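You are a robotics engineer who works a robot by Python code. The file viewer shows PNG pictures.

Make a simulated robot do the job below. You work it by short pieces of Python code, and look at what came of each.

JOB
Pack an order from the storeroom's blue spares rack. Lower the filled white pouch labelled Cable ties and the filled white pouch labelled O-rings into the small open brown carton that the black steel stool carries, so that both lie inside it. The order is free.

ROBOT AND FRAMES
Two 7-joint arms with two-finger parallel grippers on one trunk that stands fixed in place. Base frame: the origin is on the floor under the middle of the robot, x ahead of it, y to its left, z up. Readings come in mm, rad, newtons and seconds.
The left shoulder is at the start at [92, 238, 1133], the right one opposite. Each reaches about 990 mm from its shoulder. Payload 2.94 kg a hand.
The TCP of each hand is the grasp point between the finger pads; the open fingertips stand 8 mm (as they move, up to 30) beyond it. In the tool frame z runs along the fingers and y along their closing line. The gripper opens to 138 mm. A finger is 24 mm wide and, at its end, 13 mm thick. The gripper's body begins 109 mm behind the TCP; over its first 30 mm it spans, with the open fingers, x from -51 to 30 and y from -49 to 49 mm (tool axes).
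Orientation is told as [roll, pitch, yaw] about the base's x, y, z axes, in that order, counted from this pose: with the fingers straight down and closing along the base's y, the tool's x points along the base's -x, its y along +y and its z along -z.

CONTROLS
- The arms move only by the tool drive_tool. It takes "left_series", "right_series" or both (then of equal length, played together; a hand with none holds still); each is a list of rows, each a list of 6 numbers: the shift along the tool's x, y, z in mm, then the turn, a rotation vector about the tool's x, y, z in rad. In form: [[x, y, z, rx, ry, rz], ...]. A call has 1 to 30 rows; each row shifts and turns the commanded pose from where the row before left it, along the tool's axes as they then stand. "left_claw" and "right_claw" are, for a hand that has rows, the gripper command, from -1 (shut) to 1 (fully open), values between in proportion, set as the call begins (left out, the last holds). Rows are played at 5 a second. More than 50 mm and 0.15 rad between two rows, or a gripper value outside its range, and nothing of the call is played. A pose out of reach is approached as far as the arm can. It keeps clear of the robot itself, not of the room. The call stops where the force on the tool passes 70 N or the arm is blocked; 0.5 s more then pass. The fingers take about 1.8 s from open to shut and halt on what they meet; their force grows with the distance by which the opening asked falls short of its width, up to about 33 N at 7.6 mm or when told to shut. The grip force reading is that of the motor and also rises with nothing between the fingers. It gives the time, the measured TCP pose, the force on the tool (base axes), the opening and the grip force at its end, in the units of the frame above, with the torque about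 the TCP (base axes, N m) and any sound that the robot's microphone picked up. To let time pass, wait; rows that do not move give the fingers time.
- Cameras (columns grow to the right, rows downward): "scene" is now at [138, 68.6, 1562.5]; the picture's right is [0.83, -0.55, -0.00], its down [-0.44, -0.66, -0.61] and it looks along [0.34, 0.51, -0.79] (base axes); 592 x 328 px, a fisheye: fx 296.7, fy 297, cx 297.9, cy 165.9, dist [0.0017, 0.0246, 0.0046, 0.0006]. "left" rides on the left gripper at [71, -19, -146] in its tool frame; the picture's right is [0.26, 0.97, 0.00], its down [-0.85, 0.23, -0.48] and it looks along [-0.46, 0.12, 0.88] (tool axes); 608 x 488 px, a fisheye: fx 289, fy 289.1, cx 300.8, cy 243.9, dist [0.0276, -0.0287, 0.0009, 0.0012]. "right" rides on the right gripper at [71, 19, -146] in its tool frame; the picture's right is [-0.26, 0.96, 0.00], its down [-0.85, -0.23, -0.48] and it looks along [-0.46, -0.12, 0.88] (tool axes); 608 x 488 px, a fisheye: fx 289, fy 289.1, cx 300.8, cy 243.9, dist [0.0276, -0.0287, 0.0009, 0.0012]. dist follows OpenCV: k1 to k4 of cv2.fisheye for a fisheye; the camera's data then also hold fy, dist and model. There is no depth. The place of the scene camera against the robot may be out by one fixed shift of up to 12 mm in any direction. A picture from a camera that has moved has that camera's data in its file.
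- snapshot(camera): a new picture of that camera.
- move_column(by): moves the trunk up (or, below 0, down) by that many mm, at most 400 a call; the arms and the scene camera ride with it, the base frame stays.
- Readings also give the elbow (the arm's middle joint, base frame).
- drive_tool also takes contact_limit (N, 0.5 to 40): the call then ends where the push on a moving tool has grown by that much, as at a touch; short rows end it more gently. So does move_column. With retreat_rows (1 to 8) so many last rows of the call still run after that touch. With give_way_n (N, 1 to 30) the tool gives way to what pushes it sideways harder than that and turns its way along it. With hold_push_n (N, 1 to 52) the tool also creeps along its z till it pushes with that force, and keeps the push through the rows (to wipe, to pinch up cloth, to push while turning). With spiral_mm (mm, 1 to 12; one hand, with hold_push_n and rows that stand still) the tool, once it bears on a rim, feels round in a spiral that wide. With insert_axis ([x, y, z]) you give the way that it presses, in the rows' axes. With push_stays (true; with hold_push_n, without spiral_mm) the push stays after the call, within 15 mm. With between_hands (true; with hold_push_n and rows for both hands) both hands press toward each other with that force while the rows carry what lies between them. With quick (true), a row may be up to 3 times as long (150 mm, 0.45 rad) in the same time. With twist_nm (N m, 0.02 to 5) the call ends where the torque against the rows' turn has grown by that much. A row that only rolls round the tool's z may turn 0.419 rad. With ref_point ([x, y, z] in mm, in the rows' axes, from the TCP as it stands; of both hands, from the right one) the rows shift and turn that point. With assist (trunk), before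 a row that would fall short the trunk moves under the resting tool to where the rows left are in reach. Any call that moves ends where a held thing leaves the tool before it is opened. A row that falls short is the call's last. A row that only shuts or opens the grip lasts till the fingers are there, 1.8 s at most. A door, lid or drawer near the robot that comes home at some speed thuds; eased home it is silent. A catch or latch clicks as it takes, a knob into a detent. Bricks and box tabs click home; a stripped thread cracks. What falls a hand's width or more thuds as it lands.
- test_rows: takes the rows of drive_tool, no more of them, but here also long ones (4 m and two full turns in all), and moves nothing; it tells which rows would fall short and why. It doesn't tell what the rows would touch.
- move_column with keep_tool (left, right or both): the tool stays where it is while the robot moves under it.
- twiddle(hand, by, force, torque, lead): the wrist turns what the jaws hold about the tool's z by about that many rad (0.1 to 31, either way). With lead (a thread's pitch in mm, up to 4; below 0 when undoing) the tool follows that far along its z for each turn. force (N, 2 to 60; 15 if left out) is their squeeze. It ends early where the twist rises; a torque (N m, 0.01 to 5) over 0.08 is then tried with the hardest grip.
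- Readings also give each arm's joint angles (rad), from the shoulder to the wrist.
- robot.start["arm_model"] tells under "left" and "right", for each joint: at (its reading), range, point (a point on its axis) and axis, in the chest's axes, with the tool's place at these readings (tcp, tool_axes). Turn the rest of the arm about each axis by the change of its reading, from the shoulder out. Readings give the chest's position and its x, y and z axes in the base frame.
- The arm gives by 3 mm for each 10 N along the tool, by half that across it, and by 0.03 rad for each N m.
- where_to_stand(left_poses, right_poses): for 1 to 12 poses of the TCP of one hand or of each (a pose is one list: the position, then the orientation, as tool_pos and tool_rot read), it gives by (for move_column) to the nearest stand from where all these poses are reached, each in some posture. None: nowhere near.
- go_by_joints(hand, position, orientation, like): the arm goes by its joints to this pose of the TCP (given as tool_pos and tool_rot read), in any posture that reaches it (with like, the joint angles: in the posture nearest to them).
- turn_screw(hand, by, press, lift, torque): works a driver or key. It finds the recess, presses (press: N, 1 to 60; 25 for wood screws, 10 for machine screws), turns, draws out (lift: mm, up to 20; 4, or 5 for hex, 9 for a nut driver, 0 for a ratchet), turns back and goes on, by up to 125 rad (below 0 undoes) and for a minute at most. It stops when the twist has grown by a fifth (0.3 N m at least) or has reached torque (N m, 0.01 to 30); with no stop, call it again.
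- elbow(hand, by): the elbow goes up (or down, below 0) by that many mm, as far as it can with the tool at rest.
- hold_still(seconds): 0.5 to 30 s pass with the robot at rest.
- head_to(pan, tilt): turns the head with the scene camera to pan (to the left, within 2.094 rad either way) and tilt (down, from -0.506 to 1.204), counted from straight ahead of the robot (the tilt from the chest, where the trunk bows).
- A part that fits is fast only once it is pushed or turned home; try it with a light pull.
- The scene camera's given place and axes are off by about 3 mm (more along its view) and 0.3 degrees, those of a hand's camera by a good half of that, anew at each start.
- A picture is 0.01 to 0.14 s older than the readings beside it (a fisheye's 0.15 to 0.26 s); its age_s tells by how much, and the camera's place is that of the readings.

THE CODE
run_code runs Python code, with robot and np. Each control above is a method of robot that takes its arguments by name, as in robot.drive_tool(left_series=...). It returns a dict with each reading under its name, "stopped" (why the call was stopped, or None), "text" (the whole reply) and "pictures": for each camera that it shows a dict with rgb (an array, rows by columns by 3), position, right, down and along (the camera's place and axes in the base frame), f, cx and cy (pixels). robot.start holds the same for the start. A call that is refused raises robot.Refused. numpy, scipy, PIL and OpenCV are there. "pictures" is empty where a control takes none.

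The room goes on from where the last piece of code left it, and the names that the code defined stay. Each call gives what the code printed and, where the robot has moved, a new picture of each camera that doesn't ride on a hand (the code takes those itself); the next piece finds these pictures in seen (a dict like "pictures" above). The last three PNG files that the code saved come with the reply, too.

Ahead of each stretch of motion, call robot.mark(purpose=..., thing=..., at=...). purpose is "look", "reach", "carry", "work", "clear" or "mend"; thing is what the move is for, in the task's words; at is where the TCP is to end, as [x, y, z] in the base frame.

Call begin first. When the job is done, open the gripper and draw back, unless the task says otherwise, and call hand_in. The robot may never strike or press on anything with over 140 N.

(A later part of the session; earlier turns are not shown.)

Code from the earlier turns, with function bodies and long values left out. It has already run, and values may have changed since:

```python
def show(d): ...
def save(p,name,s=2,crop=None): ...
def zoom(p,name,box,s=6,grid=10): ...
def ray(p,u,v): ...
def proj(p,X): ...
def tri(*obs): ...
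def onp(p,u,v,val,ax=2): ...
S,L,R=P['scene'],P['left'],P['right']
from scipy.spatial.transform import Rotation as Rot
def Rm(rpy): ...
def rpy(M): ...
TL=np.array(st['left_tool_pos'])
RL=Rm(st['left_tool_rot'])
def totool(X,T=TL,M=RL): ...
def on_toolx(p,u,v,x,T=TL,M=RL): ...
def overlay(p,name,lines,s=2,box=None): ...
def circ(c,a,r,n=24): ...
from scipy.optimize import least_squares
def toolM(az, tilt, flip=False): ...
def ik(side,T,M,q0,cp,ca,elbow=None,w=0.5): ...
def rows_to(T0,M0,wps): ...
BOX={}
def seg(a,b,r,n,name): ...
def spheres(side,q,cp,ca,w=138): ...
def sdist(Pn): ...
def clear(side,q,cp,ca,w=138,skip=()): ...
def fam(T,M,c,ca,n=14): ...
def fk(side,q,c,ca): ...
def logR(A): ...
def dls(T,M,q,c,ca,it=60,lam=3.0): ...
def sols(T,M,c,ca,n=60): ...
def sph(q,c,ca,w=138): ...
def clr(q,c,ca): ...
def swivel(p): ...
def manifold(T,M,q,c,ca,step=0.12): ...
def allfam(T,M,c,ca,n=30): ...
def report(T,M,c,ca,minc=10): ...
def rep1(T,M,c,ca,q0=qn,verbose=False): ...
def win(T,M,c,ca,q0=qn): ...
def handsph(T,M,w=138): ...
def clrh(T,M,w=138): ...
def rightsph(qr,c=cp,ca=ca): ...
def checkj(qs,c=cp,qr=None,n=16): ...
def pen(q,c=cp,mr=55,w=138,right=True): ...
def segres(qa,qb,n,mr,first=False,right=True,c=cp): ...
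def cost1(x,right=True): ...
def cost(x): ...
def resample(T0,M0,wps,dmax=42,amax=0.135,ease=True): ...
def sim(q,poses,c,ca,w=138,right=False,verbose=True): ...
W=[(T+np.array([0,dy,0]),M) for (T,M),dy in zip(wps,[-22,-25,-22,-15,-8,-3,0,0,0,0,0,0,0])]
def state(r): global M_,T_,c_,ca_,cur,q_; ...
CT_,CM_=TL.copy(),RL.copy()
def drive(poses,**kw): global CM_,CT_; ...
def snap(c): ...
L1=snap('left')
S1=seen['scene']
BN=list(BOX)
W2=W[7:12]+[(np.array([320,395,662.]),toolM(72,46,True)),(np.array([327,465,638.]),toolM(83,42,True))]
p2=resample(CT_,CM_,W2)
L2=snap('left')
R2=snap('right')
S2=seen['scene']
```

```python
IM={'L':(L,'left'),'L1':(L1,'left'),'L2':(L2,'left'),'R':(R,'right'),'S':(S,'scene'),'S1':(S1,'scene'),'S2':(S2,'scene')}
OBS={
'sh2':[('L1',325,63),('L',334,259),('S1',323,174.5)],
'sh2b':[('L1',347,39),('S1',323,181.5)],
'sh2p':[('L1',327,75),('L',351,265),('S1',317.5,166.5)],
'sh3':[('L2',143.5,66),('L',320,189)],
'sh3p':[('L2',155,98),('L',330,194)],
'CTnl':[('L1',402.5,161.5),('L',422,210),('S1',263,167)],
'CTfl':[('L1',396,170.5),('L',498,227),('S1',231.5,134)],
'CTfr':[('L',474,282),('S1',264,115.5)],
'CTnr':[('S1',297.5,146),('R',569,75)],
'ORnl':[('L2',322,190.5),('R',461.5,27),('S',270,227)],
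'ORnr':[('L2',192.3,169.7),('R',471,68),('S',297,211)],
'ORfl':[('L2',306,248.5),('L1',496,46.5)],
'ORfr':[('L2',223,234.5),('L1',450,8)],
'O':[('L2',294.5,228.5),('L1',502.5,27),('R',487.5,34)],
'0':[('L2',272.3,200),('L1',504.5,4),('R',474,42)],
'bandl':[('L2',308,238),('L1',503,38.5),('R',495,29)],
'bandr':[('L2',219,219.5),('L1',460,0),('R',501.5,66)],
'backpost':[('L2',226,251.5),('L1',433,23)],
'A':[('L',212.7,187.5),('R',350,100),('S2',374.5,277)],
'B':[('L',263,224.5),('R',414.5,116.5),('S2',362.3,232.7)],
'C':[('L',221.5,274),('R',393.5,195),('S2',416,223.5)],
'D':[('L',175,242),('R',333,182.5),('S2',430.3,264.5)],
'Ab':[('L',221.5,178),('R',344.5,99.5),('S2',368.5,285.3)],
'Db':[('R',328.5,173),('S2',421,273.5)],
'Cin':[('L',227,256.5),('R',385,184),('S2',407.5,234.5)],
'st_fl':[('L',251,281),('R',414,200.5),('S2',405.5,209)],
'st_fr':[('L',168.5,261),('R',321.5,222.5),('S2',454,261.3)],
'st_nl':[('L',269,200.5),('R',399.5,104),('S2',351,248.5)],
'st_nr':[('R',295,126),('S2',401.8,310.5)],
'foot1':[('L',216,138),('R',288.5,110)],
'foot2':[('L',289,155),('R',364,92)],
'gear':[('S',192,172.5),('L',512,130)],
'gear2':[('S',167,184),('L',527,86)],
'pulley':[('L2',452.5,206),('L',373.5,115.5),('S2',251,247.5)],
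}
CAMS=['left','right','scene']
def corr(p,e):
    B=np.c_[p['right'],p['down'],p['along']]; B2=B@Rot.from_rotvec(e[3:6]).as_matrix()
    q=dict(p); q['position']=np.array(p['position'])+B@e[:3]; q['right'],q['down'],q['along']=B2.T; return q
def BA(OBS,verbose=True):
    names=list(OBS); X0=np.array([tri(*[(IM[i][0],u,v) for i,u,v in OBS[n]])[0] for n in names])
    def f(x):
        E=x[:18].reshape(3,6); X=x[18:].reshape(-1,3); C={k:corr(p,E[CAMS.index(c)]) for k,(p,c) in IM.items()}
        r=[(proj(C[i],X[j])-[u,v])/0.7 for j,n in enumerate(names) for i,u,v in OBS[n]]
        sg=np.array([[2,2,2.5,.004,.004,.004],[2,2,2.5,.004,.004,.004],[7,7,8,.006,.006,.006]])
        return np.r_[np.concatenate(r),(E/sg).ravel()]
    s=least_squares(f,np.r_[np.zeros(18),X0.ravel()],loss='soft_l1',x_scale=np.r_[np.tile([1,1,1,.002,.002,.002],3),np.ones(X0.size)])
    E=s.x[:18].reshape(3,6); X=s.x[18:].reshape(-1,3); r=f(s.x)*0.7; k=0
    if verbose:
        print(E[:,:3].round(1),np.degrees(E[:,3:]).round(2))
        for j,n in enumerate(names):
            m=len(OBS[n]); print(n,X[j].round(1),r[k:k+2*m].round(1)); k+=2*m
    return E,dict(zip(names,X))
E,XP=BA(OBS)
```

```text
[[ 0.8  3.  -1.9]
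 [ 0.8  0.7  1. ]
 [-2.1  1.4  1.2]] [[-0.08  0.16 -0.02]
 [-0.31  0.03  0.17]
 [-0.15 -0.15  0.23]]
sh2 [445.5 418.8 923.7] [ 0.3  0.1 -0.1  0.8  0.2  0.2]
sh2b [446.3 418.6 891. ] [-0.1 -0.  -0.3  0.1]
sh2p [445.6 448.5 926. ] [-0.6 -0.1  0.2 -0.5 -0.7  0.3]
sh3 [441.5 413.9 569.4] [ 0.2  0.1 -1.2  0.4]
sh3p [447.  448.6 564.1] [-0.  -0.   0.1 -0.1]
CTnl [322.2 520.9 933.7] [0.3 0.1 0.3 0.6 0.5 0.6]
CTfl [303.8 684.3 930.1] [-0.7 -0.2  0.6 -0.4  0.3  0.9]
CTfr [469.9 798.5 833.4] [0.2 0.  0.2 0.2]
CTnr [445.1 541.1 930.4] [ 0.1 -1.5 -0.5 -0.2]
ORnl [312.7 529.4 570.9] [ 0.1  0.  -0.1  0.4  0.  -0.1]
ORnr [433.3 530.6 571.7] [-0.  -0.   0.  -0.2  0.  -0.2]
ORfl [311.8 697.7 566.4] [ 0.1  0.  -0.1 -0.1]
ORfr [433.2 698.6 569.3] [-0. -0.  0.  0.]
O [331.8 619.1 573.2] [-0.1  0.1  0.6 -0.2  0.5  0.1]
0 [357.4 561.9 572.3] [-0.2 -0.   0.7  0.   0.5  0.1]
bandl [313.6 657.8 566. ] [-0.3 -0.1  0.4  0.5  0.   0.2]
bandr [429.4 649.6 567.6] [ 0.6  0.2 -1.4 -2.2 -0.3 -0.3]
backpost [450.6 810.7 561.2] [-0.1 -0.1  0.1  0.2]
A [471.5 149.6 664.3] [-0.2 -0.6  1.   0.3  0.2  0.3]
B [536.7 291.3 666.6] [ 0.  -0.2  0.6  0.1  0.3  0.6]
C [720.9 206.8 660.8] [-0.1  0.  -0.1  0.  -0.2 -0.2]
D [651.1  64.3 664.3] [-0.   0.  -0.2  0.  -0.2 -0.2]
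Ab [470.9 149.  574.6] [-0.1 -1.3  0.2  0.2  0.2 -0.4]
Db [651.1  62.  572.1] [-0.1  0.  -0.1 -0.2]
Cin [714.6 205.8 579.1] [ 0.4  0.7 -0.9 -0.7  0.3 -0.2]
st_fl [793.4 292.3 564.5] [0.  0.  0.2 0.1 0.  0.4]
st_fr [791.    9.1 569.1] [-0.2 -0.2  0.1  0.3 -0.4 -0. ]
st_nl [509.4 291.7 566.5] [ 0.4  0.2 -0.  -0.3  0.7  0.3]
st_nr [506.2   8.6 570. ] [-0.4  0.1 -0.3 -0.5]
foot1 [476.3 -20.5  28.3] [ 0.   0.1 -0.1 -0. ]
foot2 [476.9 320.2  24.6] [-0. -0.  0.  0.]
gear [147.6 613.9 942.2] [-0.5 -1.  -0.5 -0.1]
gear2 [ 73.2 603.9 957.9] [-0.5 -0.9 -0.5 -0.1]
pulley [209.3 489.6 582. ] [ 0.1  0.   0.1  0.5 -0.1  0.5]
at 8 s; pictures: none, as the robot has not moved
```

```python
def handsph(T,M,w=138):
    pts=[];r=[]
    for x in (-41,20):
        for y in (-40,0,40):
            for z in (-119,-145,-172): pts.append([x,y,z]); r.append(13)
    pts.append([75,-19,-155]); r.append(27)
    for g in (-1,1):
        for z in (-73,-34,-2): pts.append([0,g*(w/2+7),z]); r.append(14)
    for g in (-1,1): pts.append([0,g*(w/2+9+35)/2,-92]); r.append(15)
    return T+np.array(pts)@M.T,np.array(r,float)
def claw(w): return float(w/69.-1)
def plan(wps,**kw): return resample(T_,M_,[(np.array(t,float),m) for t,m in wps],**kw)
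def drive(poses,**kw):
    r=robot.drive_tool(left_series=rows_to(T_,M_,poses),**kw); state(r)
    print('cmd err',(T_-poses[-1][0]).round(1),logR(M_@poses[-1][1].T).round(3))
    return r
p3=plan([([340,520,630],toolM(87,42,True)),([364,562,616],toolM(90,42,True)),([372,585,606],toolM(90,42,True))],dmax=30)
qq=sim(q_,p3,c_,ca_,130)
print(win([372,587,590],toolM(90,42,True),c_,ca_))
M=toolM(90,42,True); q,e=dls(np.array([372,587,590.]),M,q_,c_,ca_)
for q in manifold(np.array([372,587,590.]),M,q,c_,ca_,0.15):
    s=swivel(fk('left',q,c_,ca_)[2])
    if -25<s<25: print(round(s),clr(q,c_,ca_))
```

```text
[327. 479. 638.] [-0.19  0.01 -0.03  2.13 -0.71 -1.66  1.32] e0 sw -4 (80, 'wrist', 'shelf924', 14) (30, 24, 'pulleys', 269)
[334. 505. 633.] [-0.15  0.04  0.04  2.08 -0.67 -1.66  1.32] e0 sw -7 (62, 'wrist', 'shelf924', 26) (25, 24, 'pulleys', 296)
[345. 529. 628.] [-0.1   0.07  0.09  2.02 -0.63 -1.65  1.33] e0 sw -9 (51, 'wrist', 'shelf924', 38) (19, 24, 'pulleys', 325)
[358. 551. 620.] [-0.05  0.1   0.14  1.95 -0.6  -1.64  1.35] e0 sw -10 (45, 'wrist', 'post', 51) (14, 24, 'pulleys', 354)
[369. 574. 611.] [-0.02  0.13  0.18  1.88 -0.56 -1.61  1.36] e0 sw -12 (32, 'wrist', 'post', 66) (20, 11, 'post', 379)
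[372. 585. 606.] [-0.01  0.15  0.19  1.85 -0.55 -1.59  1.36] e0 sw -13 (25, 'wrist', 'post', 73) (18, 11, 'post', 389)
sw  -32..   6 mid [-0.    0.11  0.22  1.81 -0.58 -1.53  1.35] (24, 'wrist', 'post', 61)
-20 (27, 'wrist', 'post', 87)
-14 (25, 'wrist', 'post', 72)
-8 (23, 'wrist', 'post', 48)
-2 (20, 'wrist', 'post', 28)
3 (18, 'fore', 'post', 10)
9 (14, 'fore', 'post', -3)
14 (11, 'fore', 'post', -12)
19 (7, 'fore', 'post', -15)
24 (4, 'fore', 'post', -13)
at 8 s; pictures: none, as the robot has not moved
```

```python
BOX['pulleys']=([-700,445,568],[252,535,596]); BLO=np.array([BOX[k][0] for k in BN],float); BHI=np.array([BOX[k][1] for k in BN],float)
r=drive(p3,left_claw=claw(128))
L3=snap('left'); save(L3,'a.png',2)
```

```text
stopped None t 10.2 T [372.8 585.4 603.1] rot [-0.003, -0.73, 1.574] F [0.8, 0.0, 0.2] Mo [0.0, -0.01, 0.0] w 127.7 0.1
q [-0.014  0.147  0.194  1.848 -0.545 -1.583  1.365] elbow [41.9, 307.5, 734.6] chest [  52.1    0.3 1103.5] [ 0.99   0.    -0.143] sw -13 (24, 'wrist', 'post', 73) fk [372.1 586.2 602.2]
{"left joints allow a turn about the tool's z of": [5.76, -1.222], 'trunk travel left (down, up)': [-275.0, 459.0], 'head pan, tilt': [0.986, 0.909]}
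cmd err [ 0.8  0.4 -2.9] [-0.003 -0.002  0.001]
at 10 s; pictures: scene, a.png
```

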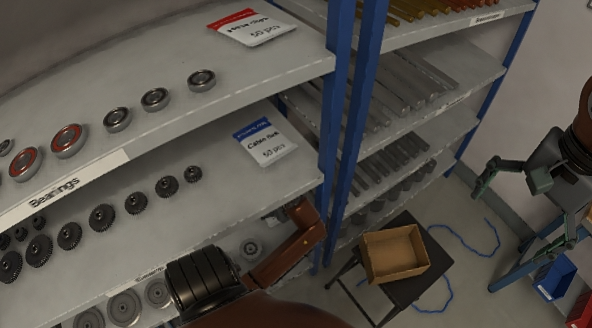

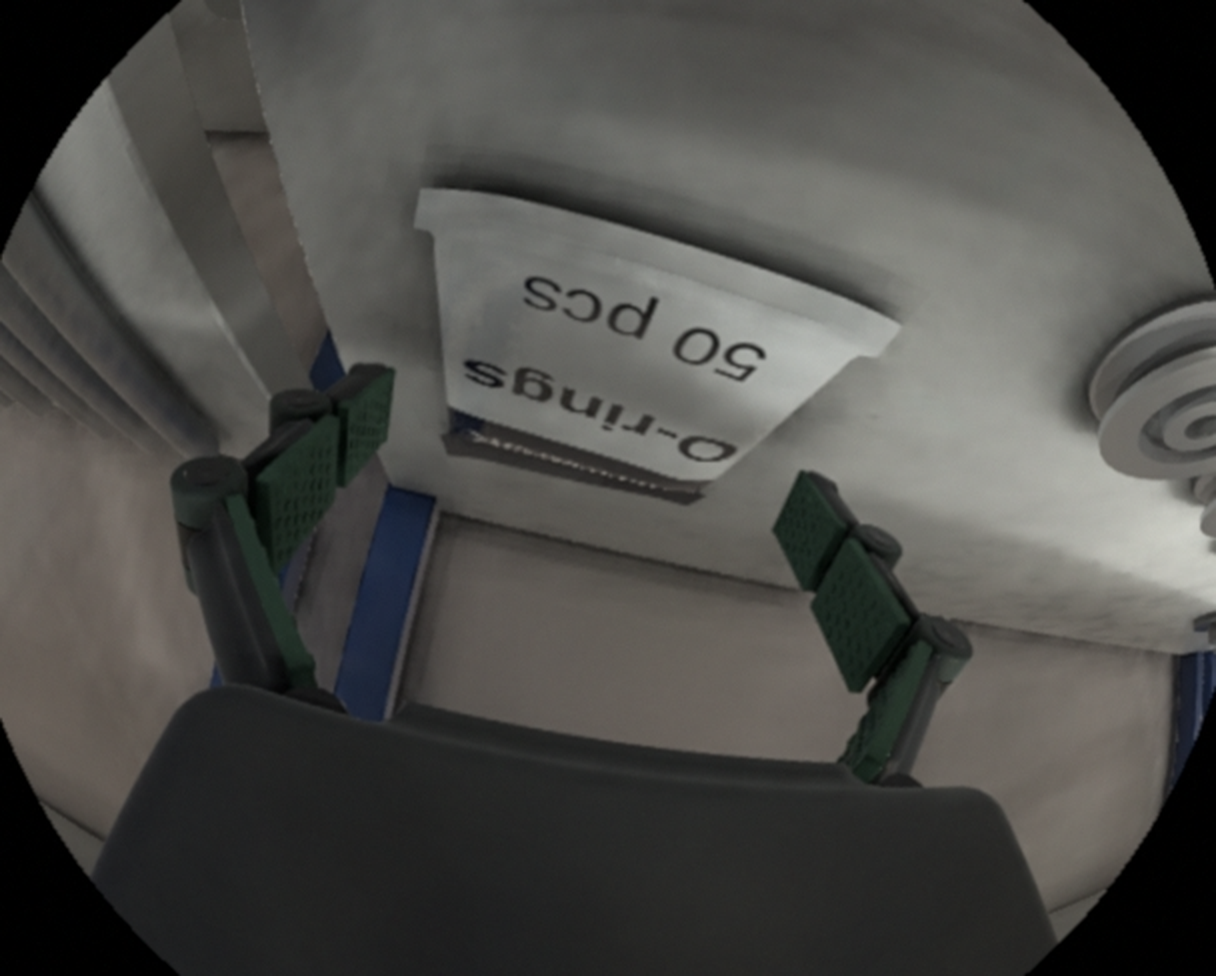

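```python
zoom(L3,'a.png',(195,80,335,250),7)
zoom(L3,'b.png',(320,130,470,290),7)
zoom(L3,'c.png',(80,165,230,300),7)
print(L3['position'])
```

```text
[391.8 436.4 665.3]
at 10 s; pictures: a.png, b.png, c.png
```

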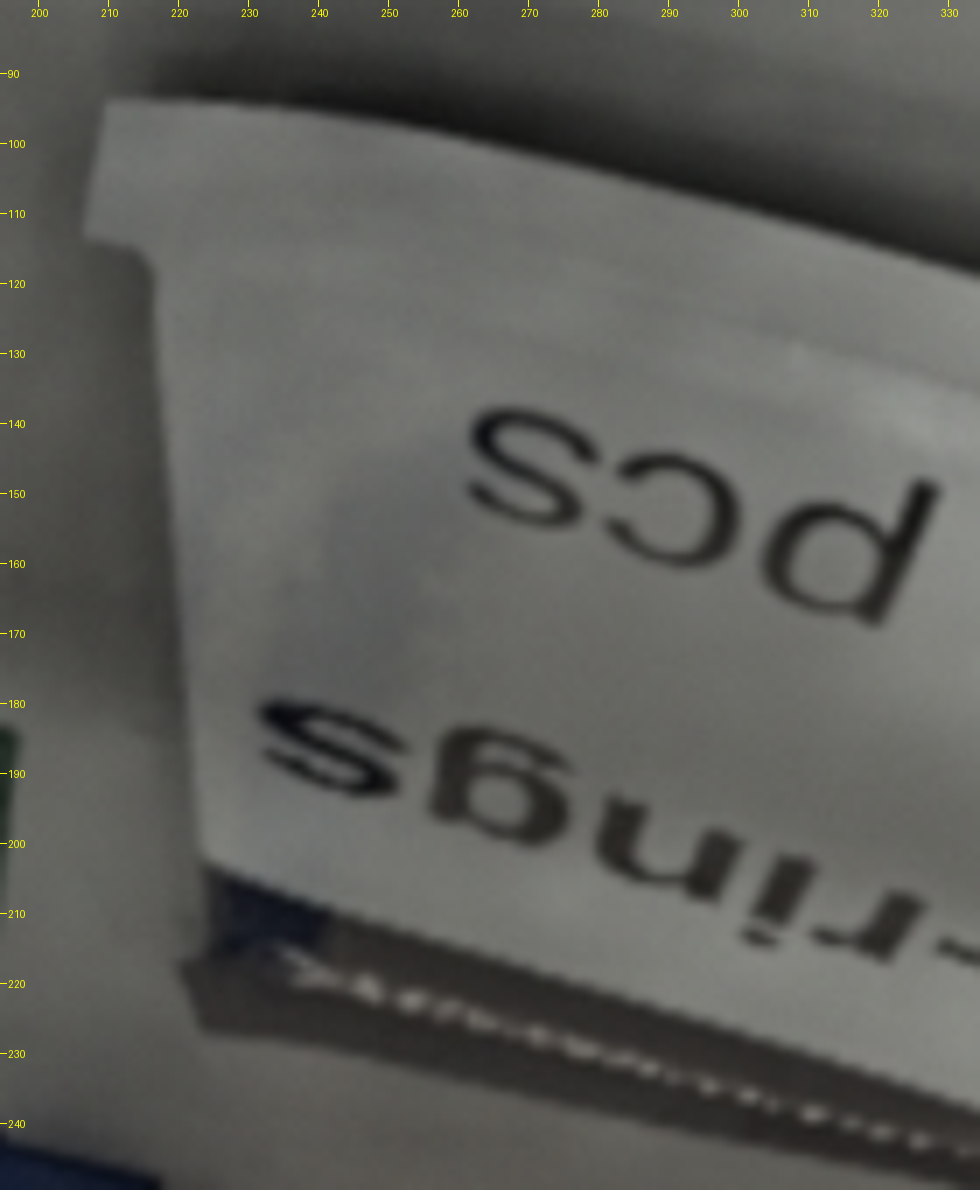

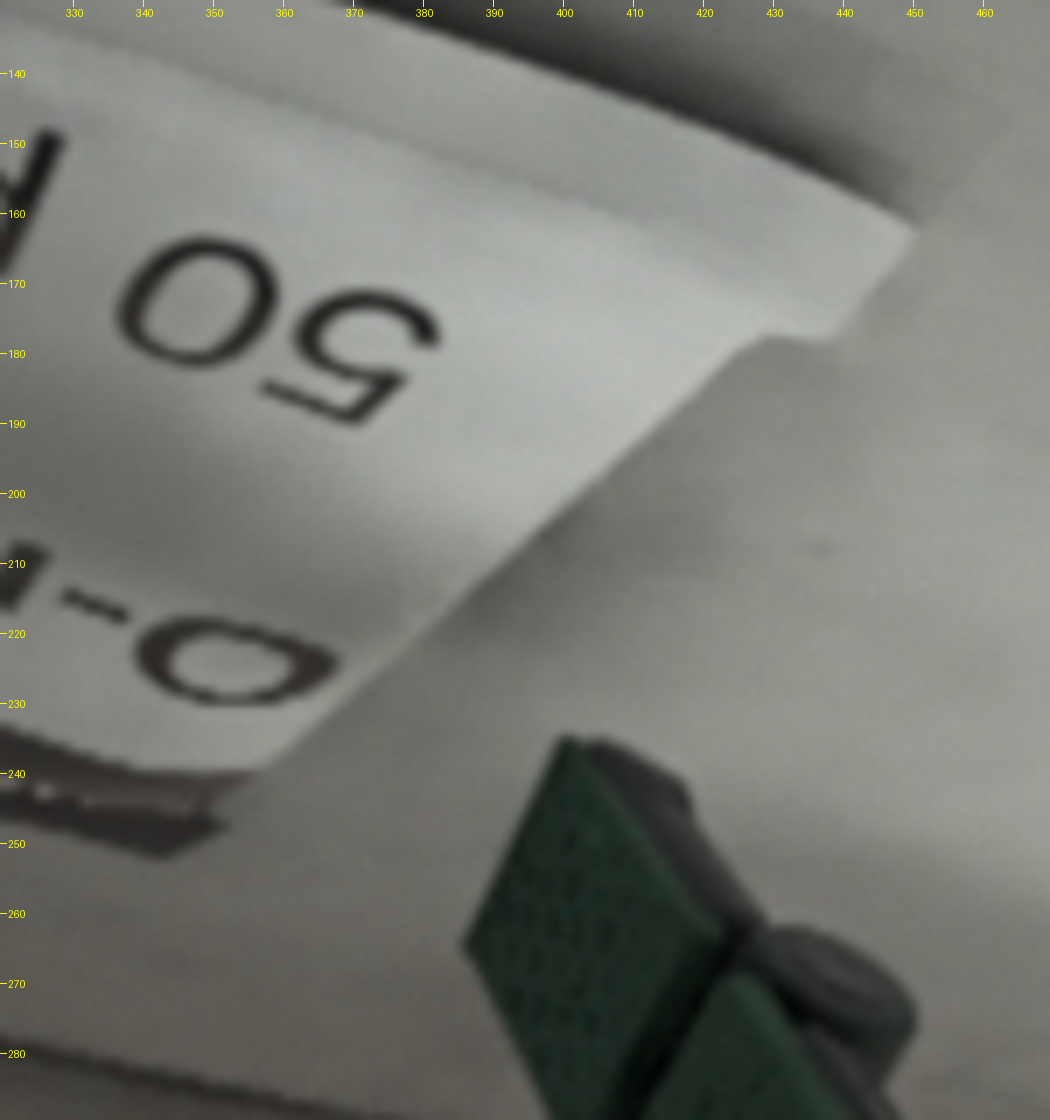

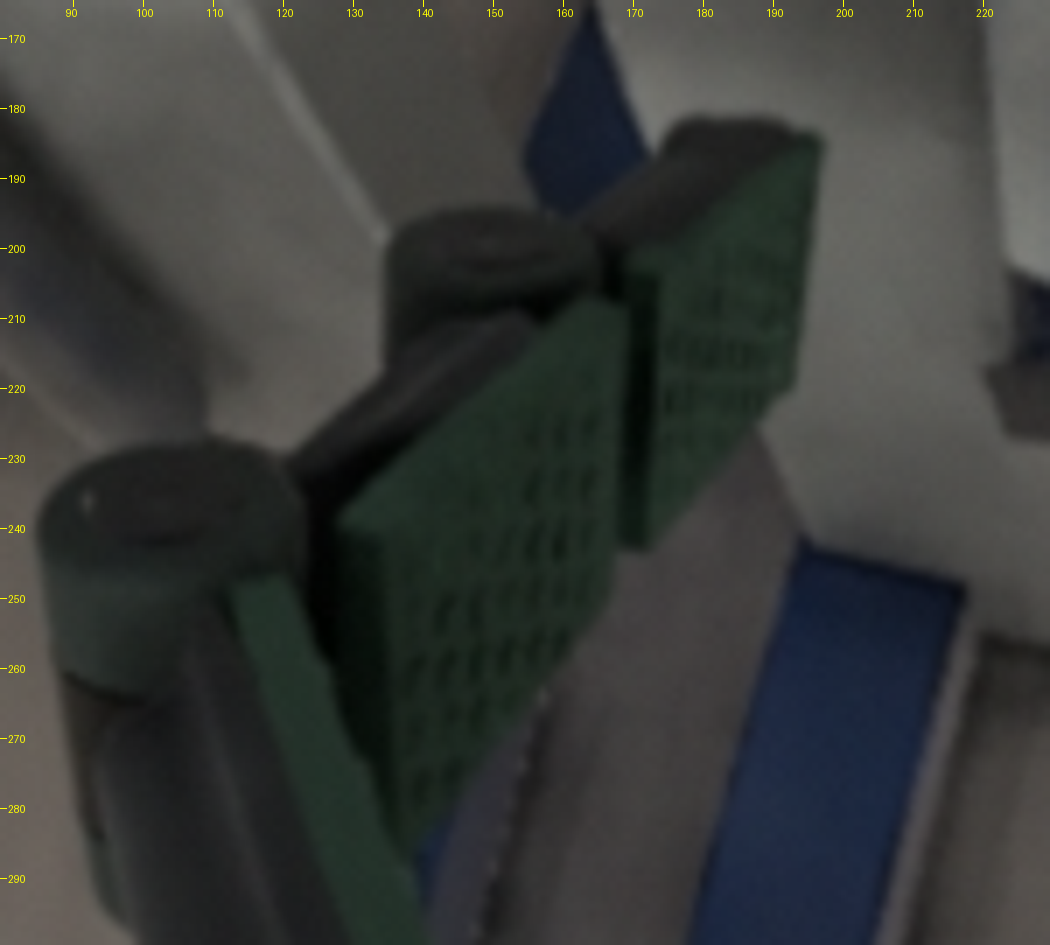

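```python
IM['L3']=(L3,'left')
OBS['ORnl'].append(('L3',450.3,162.5)); OBS['ORnr'].append(('L3',209.7,93.7)); OBS['ORfl'].append(('L3',342.5,252)); OBS['ORfr'].append(('L3',223,227))
OBS['O'].append(('L3',352.5,224)); OBS['0'].append(('L3',347.5,172.5)); OBS['bandl'].append(('L3',356.5,239.7)); OBS['bandr'].append(('L3',223.5,202.5)); OBS['backpost'].append(('L3',217.5,248))
OBS['notch_l']=[('L3',428,177.5),('L2',318.7,198.7)]; OBS['notch_r']=[('L3',216,117),('L2',200,177.3)]
OBS['p']=[('L3',313.5,159.5),('L2',252,194.5)]; OBS['dash']=[('L3',333,216),('L2',280.5,224.7)]; OBS['idot']=[('L3',303,213.7),('L2',265,224.3)]
OBS['backpost2']=[('L3',194,241),('L2',208.5,247.5)]
OBS.pop('CTfr',None)
E,XP=BA(OBS,False); print(E[:,:3].round(1),np.degrees(E[:,3:]).round(2))
for n in XP:
    if n[:2] in('OR','ba','no','sh','CT') or n in('O','0','p','dash','idot'):
        raw=[(IM[i][0],u,v) for i,u,v in OBS[n] if i in('L2','L3')]
        print(n,XP[n].round(1),tri(*raw) if len(raw)==2 else '')
def tooly(p,u,v,y,T,M):
    o,d=ray(p,u,v); o=M.T@(o-T); d=M.T@d
    return (o+d*(y-o[1])/d[1]).round(1)
for pp,T,M,w,pts in ((corr(L,E[0]),TL,RL,138,[(409,240),(394,270),(412,303),(433,271)]),(corr(L3,E[0]),T_,M_,127.7,[(400,234.5),(385.3,264.5),(422,263)])):
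    print(w,[tooly(pp,*uv,w/2,T,M) for uv in pts])
print([tooly(corr(L3,E[0]),*uv,-127.7/2,T_,M_) for uv in [(197,184),(192.5,220)]])
```

```text
[[-2.4  1.7 -4.2]
 [ 0.5  0.8  0.3]
 [-0.1  0.9  0.3]] [[-0.49  0.28 -0.12]
 [-0.64  0.19  0.01]
 [-0.11 -0.16 -0.05]]
sh2 [447.7 417.6 925.3] 
sh2b [448.7 418.  892.4] 
sh2p [447.5 447.4 927.7] 
sh3 [445.8 414.  568.8] 
sh3p [450.9 448.7 564.1] 
CTnl [323.5 519.5 935.2] 
CTfl [304.4 682.5 932.4] 
CTnr [445.1 538.3 933. ] 
ORnl [315.3 524.8 574.5] (array([314.8, 526.2, 570.7]), [0.8, 0.8])
ORnr [434.6 527.9 574.2] (array([433.8, 529.8, 569.5]), [0.9, 0.9])
ORfl [313.7 696.1 569.6] (array([314.5, 694.4, 565.1]), [0.8, 0.8])
ORfr [434.5 696.4 573.4] (array([432.5, 688.9, 570.7]), [1.3, 1.3])
O [333.8 615.3 577. ] (array([333.7, 615.1, 572.7]), [1.0, 1.0])
0 [359.1 557.5 576.7] (array([358.3, 558.6, 572.2]), [1.2, 1.2])
bandl [315.8 653.1 571.2] (array([315.5, 654.3, 565.8]), [1.5, 1.5])
bandr [432.1 647.9 570.6] (array([431.8, 648.5, 565.4]), [0.9, 0.9])
backpost [451.4 810.1 564.2] (array([447.4, 788.3, 564.3]), [0.1, 0.1])
notch_l [316.  544.5 572.2] (array([315.5, 545.9, 568.2]), [0.9, 0.9])
notch_r [433.8 548.7 569.5] (array([433.4, 551.4, 563.9]), [0.9, 0.9])
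p [378.9 555.1 576.4] (array([378.1, 556.1, 571.7]), [1.5, 1.5])
dash [350.2 611.5 576.8] (array([349.8, 611.1, 572.8]), [0.8, 0.8])
idot [369.5 626.9 573.5] (array([369. , 625.8, 569.7]), [0.8, 0.8])
backpost2 [480.2 790.4 568.4] (array([476.4, 776.4, 566.7]), [0.2, 0.2])
138 [array([ 9.1, 69. ,  3.3]), array([-14.5,  69. ,   3.5]), array([-12.7,  69. , -32.6]), array([ 11. ,  69. , -34.5])]
127.7 [array([ 7.3, 63.8, 12.2]), array([-17.3,  63.8,  12.9]), array([  9.5,  63.8, -25.9])]
[array([ 12.7, -63.8,  -3.7]), array([ -9.5, -63.8,  -4. ])]
at 10 s; pictures: none, as the robot has not moved
```

```python
T3,M3=T_.copy(),M_.copy()
zoom(L,'a.png',(140,170,200,260),10)
zoom(L2,'b.png',(140,170,200,260),10)
zoom(L2,'c.png',(385,230,475,360),8)
```

```text
at 10 s; pictures: a.png, b.png, c.png
```

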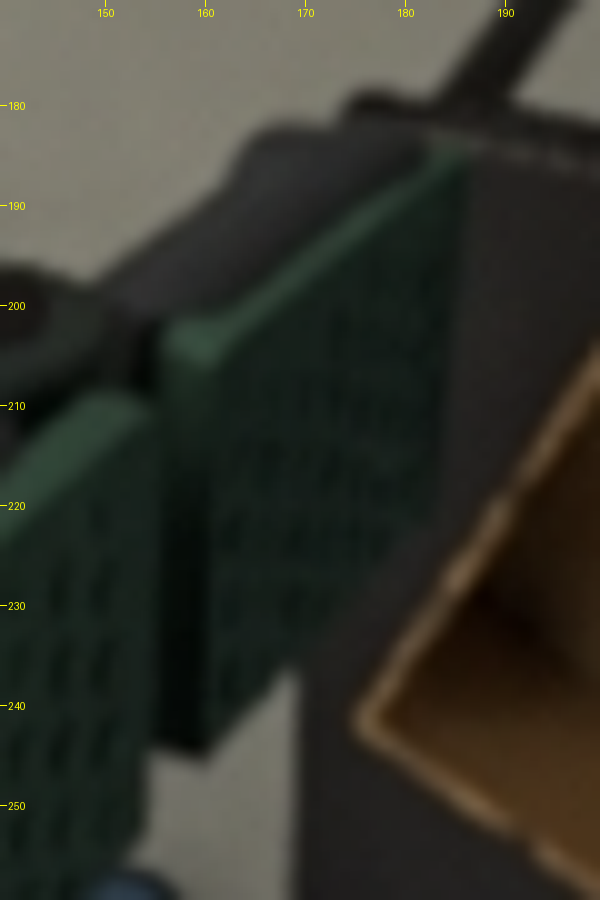

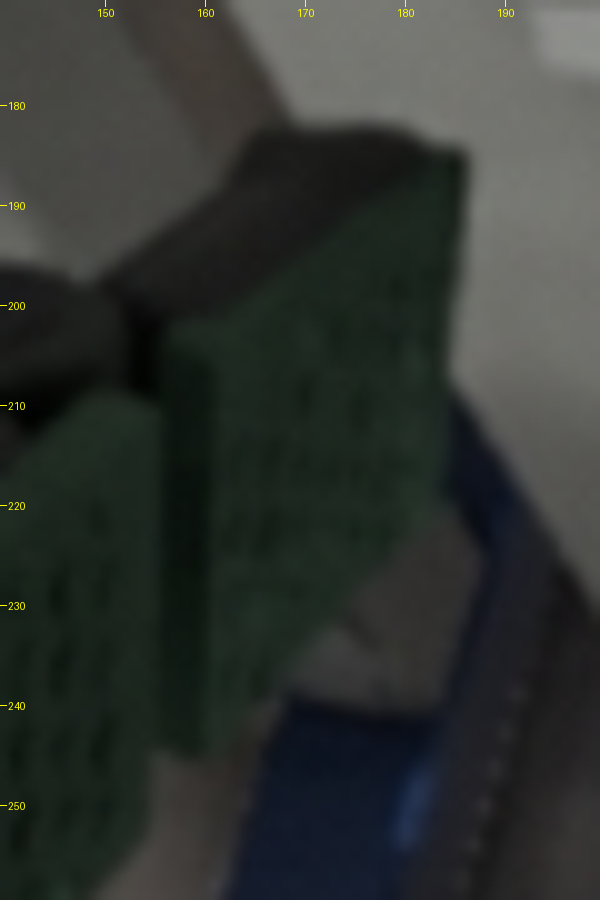

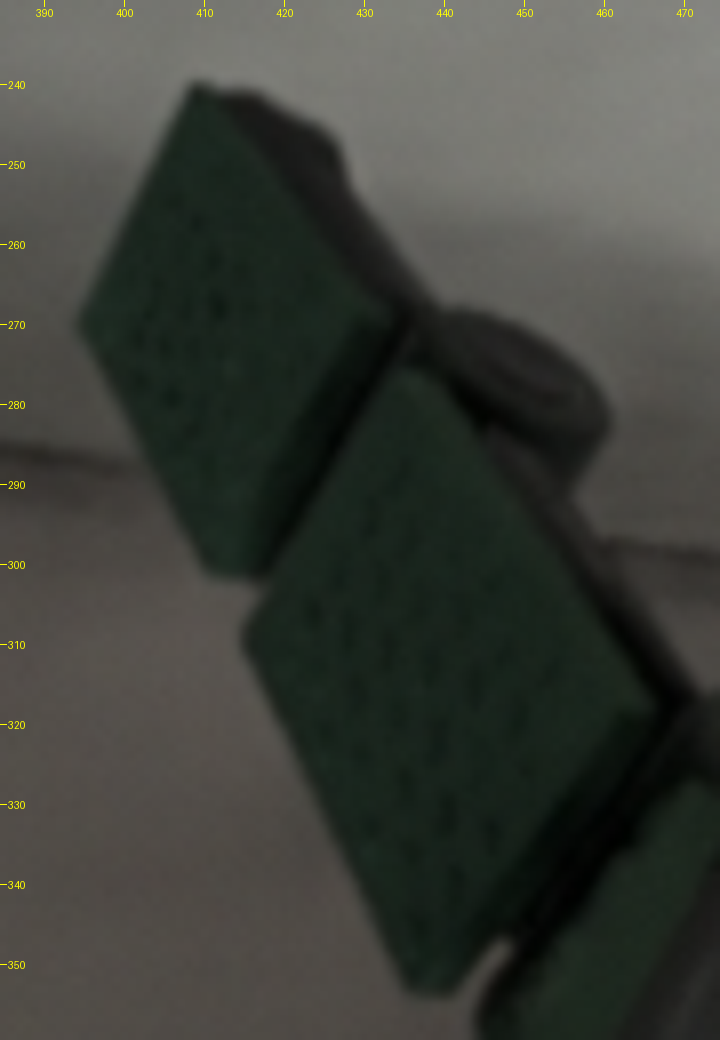

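```python
POSE={'L':(TL,RL),'L3':(T3,M3)}
FOBS=[('L',138.1,0,1,1,0,408.5,239.5),('L',138.1,0,1,-1,0,393.8,269.7),('L',138.1,0,1,-1,1,410.5,301.5),('L',138.1,0,1,1,1,430,269),
('L',138.1,0,-1,1,0,186.5,184.5),('L',138.1,0,-1,-1,0,182.5,221),('L',138.1,0,-1,1,1,161,205),('L',138.1,0,-1,-1,1,160,246),
('L3',127.7,1,1,1,0,400,234.5),('L3',127.7,1,1,-1,0,385.3,264.5),('L3',127.7,1,-1,1,0,197.3,184),('L3',127.7,1,-1,-1,0,192.7,220),('L3',127.7,1,-1,1,1,173.3,203.5),('L3',127.7,1,-1,-1,1,172.5,243)]
def BA(OBS,show=()):
    names=list(OBS); X0=np.array([tri(*[(IM[i][0],u,v) for i,u,v in OBS[n]])[0] for n in names])
    keys=list(IM); NK=len(keys)
    def cams(x):
        E=x[:18].reshape(3,6); D=x[23:23+6*NK].reshape(NK,6)
        return {k:corr(corr(IM[k][0],E[CAMS.index(IM[k][1])]),D[j]) for j,k in enumerate(keys)},E,D
    def f(x):
        C,E,D=cams(x); g=x[18:23]; X=x[23+6*NK:].reshape(-1,3)
        r=[(proj(C[i],X[j])-[u,v])/0.7 for j,n in enumerate(names) for i,u,v in OBS[n]]
        for i,w,k,sy,sx,b,u,v in FOBS:
            T,M=POSE[i]; r.append((proj(corr(IM[i][0],E[0]),T+M@[sx*g[2],sy*(w/2+g[4]),g[k]-b*g[3]])-[u,v])/0.5)
        sg=np.array([[1.5,1.5,2.5,.003,.003,.003],[1.5,1.5,2.5,.003,.003,.003],[7,7,8,.006,.006,.006]])
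        return np.r_[np.concatenate(r),(E/sg).ravel(),(D/[.6,.6,.6,.002,.002,.002]).ravel(),(g[0]-8)/2,g[4]/1.]
    s=least_squares(f,np.r_[np.zeros(18),8,12,12,35,0,np.zeros(6*NK),X0.ravel()],loss='soft_l1',x_scale=np.r_[np.tile([1,1,1,.002,.002,.002],3),np.ones(5),np.tile([1,1,1,.002,.002,.002],NK),np.ones(X0.size)],max_nfev=40)
    C,E,D=cams(s.x); X=s.x[23+6*NK:].reshape(-1,3)
    print(E[:,:3].round(1),np.degrees(E[:,3:]).round(2),'fingers',s.x[18:23].round(1),'cost',s.cost)
    XP=dict(zip(names,X))
    for n in names:
        if n.startswith(show): print(n,XP[n].round(1))
    return E,XP,C
E,XP,CC=BA(OBS,('OR','ba','no','sh','CT','O','0','p','dash','idot','A','B','C','D','st'))
```

```text
[[ 0.3 -0.1 -2.3]
 [-0.1  0.4  1.9]
 [-1.7  0.3  0.9]] [[-0.04  0.1   0.2 ]
 [-0.26 -0.04  0.11]
 [-0.31 -0.09  0.24]] fingers [ 5.5  9.8 11.6 33.3  0.5] cost 83.51127438540124
sh2 [446.9 417.6 921.1]
sh2b [447.4 416.7 888.9]
sh2p [446.9 447.5 923.3]
sh3 [442.3 413.3 566.5]
sh3p [447.5 447.6 561.6]
CTnl [323.7 520.9 931. ]
CTfl [305.1 684.8 927.3]
CTnr [445.2 538.2 929.7]
ORnl [313.3 525.4 571. ]
ORnr [432.7 527.5 570.5]
ORfl [312.6 697.  564.8]
ORfr [433.2 694.7 569. ]
O [332.3 616.  572.7]
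0 [357.3 557.9 572.7]
bandl [314.3 654.3 566.5]
bandr [430.8 648.  565.8]
backpost [450.6 807.9 558.9]
A [471.4 147.4 663.1]
B [536.7 289.1 665.8]
C [719.8 204.  662. ]
D [650.4  61.9 664.8]
Ab [470.9 146.8 573.4]
Db [650.5  59.5 573.1]
Cin [713.7 203.  580.1]
st_fl [792.  289.  566.5]
st_fr [789.3   6.7 571.2]
st_nl [509.6 289.5 565.4]
st_nr [506.    6.3 570.4]
pulley [209.9 488.6 580.9]
notch_l [314.1 545.  568.6]
notch_r [432.  548.3 565.6]
p [377.1 555.6 572.2]
dash [348.7 612.2 572.5]
idot [368.1 627.6 569. ]
backpost2 [481.  794.5 561.3]
at 10 s; pictures: none, as the robot has not moved
```

```python
def line(steps,M=None):
    T=T_.copy(); out=[]
    for d in steps:
        T=T+np.array(d,float); out.append((T.copy(),M_ if M is None else M))
    return out
ps=line([[0,0,-4.5]]*3+[[0,0,-3]]+[[0,0,-1.3]]*11)
r=drive(ps,contact_limit=3)
L4=snap('left'); save(L4,'a.png',2)
```

```text
stopped stopped in row 14 (left hand): the force on the tool changed by as much as was asked; the commanded pose now lies on the row's line, as far along as the tool got t 13.7 T [372.  586.9 577.4] rot [0.001, -0.731, 1.573] F [0.0, -0.6, 0.8] Mo [0.03, 0.12, 0.0] w 127.7 0.4
q [-0.017  0.136  0.19   1.78  -0.557 -1.52   1.401] elbow [42.4, 309.2, 729.4] chest [  52.1    0.1 1103.4] [ 0.99   0.    -0.143] sw -13 (24, 'wrist', 'post', 69) fk [373.6 586.  577. ]
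{"left joints allow a turn about the tool's z of": [5.76, -1.222], 'trunk travel left (down, up)': [-275.0, 459.0], 'head pan, tilt': [0.986, 0.909], 'stopped in row 14 (left hand)': "the force on the tool changed by as much as was asked; the commanded pose now lies on the row's line, as far along as the tool got"}
cmd err [-0.8  1.5  5.1] [0.001 0.003 0.002]
at 14 s; pictures: scene, a.png
```

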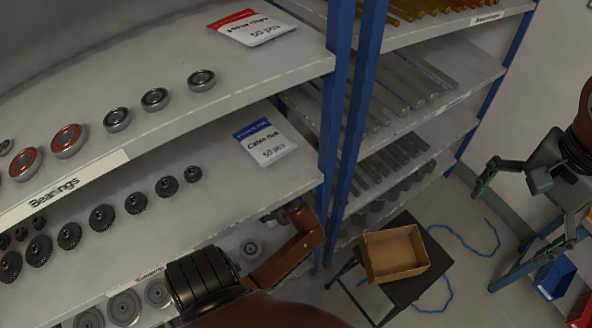

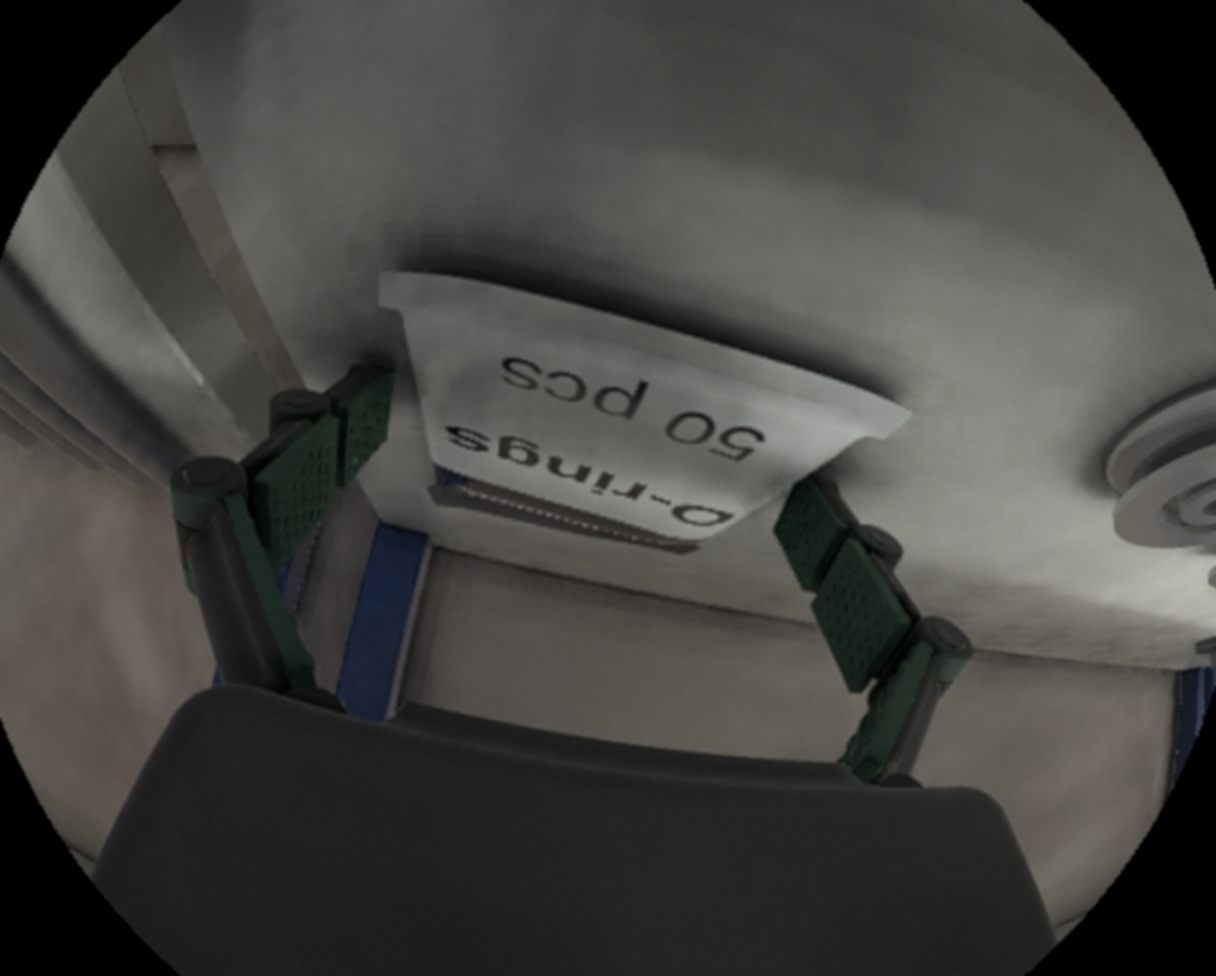

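```python
ps=line([[0,0,2.5],[0,0,0],[0,0,0],[0,0,0]])
r=drive(ps,left_claw=claw(105))
L5=snap('left'); save(L5,'a.png',2)
```

```text
stopped None t 14.5 T [373.5 586.1 584. ] rot [-0.001, -0.733, 1.573] F [0.0, -1.5, 6.5] Mo [-0.04, 0.05, -0.01] w 106.1 2.1
q [-0.017  0.136  0.188  1.796 -0.56  -1.534  1.395] elbow [44.6, 303.5, 732.3] chest [  52.1    0.8 1104.2] [ 0.99   0.    -0.142] sw -13 (24, 'wrist', 'post', 70) fk [373.7 585.6 584.1]
{"left joints allow a turn about the tool's z of": [5.76, -1.222], 'trunk travel left (down, up)': [-275.0, 459.0], 'head pan, tilt': [0.986, 0.909]}
cmd err [ 1.5 -0.8  4.1] [ 0.002 -0.001 -0.001]
at 15 s; pictures: scene, a.png
```

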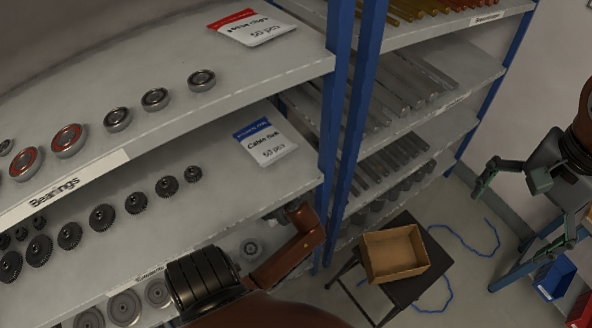

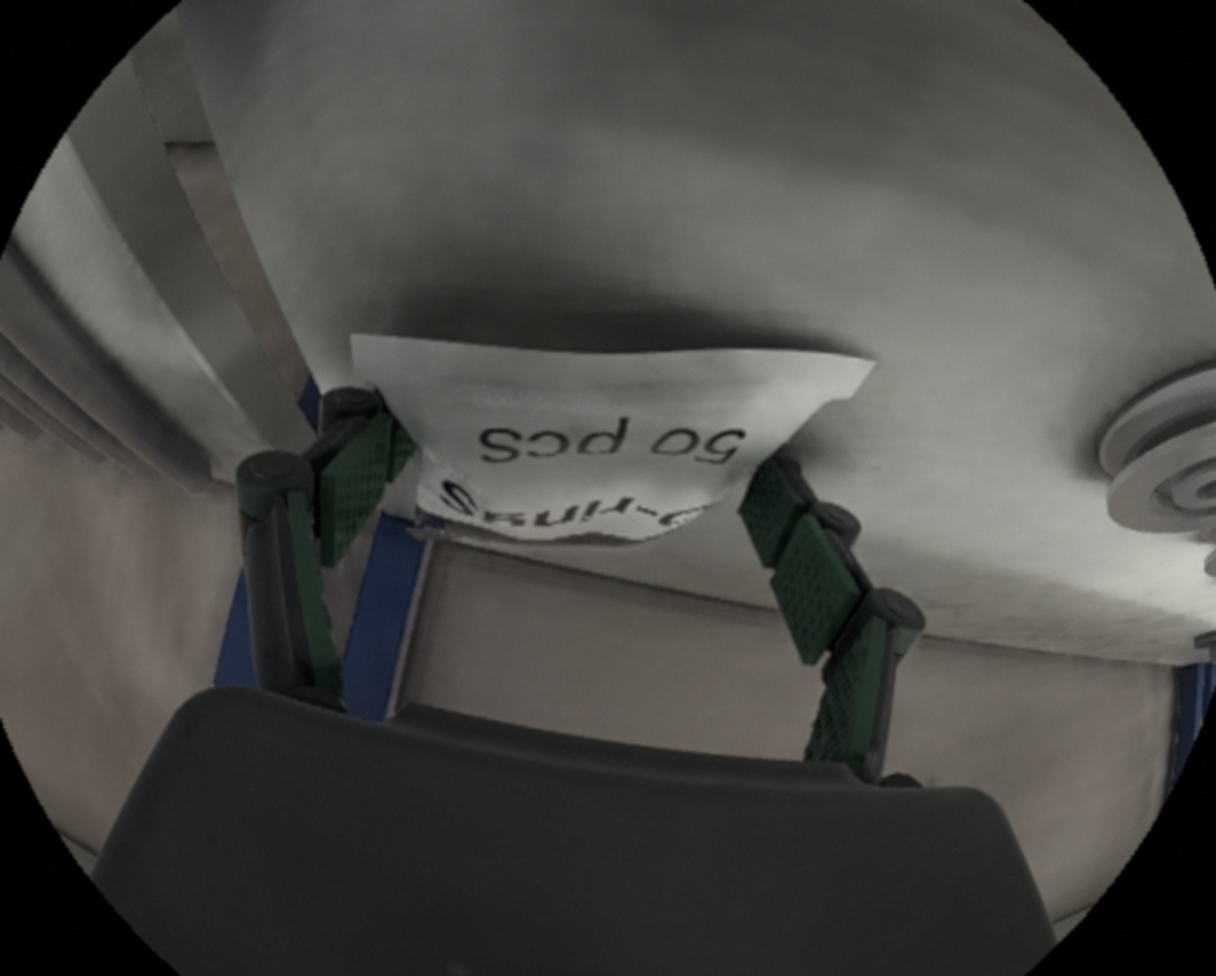

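```python
zoom(L5,'a.png',(140,150,460,310),4,20)
R5=snap('right'); zoom(R5,'b.png',(420,0,540,90),9)
zoom(seen['scene'],'c.png',(240,180,340,260),9)
```

```text
at 16 s; pictures: a.png, b.png, c.png
```

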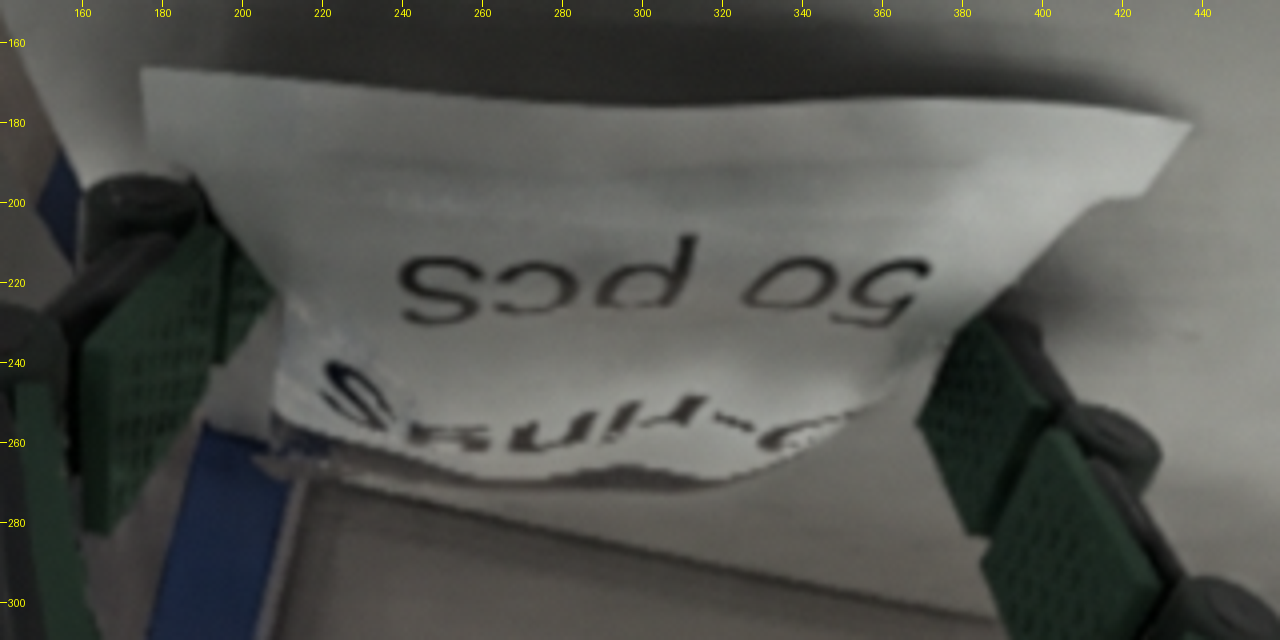

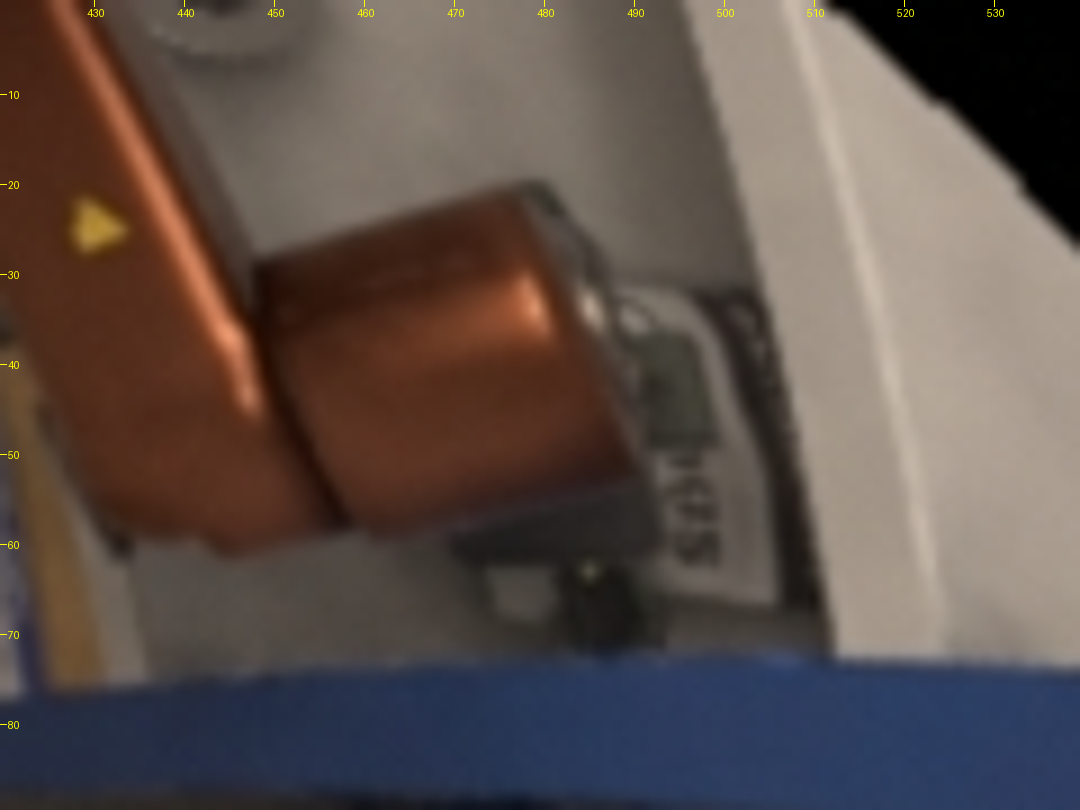

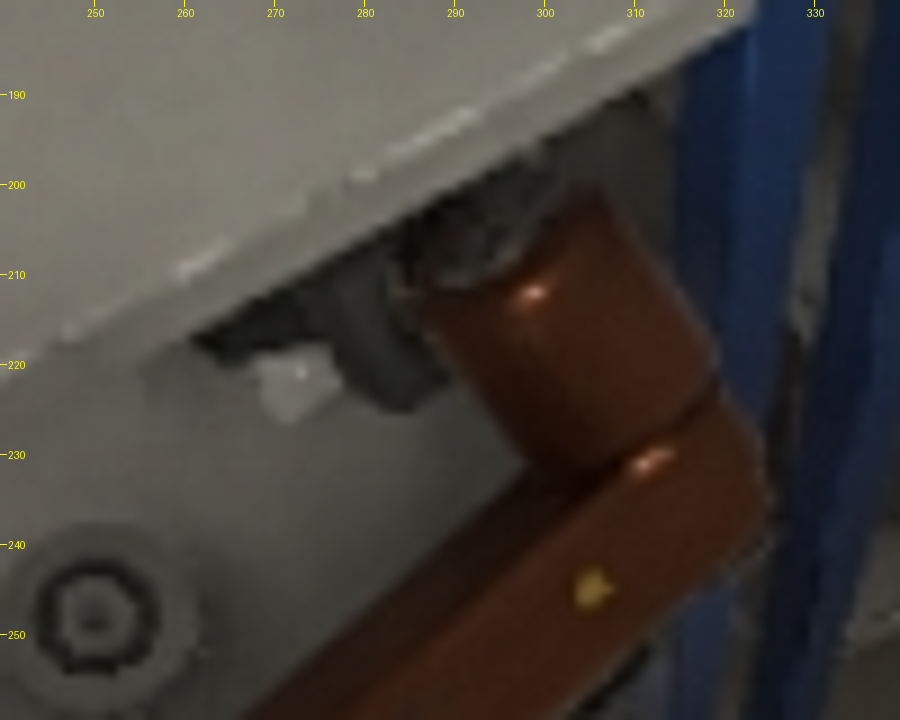

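```python
ps=line([[0,-3,4.5],[0,-2,2.5],[0,-1,1],[0,0,0],[0,0,0]])
r=drive(ps,left_claw=claw(50))
L6=snap('left'); save(L6,'a.png',2)
R6=snap('right'); zoom(R6,'b.png',(420,0,540,90),9)
```

```text
stopped None t 17.5 T [372.9 579.3 590.5] rot [0.001, -0.737, 1.573] F [-1.0, -1.2, 3.2] Mo [0.05, -0.01, -0.04] w 49.3 0.8
q [-0.016  0.127  0.183  1.815 -0.572 -1.553  1.388] elbow [42.3, 299.3, 729.7] chest [  52.1    0.9 1104.2] [ 0.99   0.    -0.142] sw -12 (26, 'wrist', 'post', 66) fk [373.2 580.1 590. ]
{"left joints allow a turn about the tool's z of": [5.76, -1.047], 'trunk travel left (down, up)': [-275.0, 459.0], 'head pan, tilt': [0.986, 0.909]}
cmd err [-0.6 -0.8 -1.5] [0.004 0.001 0.001]
at 18 s; pictures: scene, a.png, b.png
```

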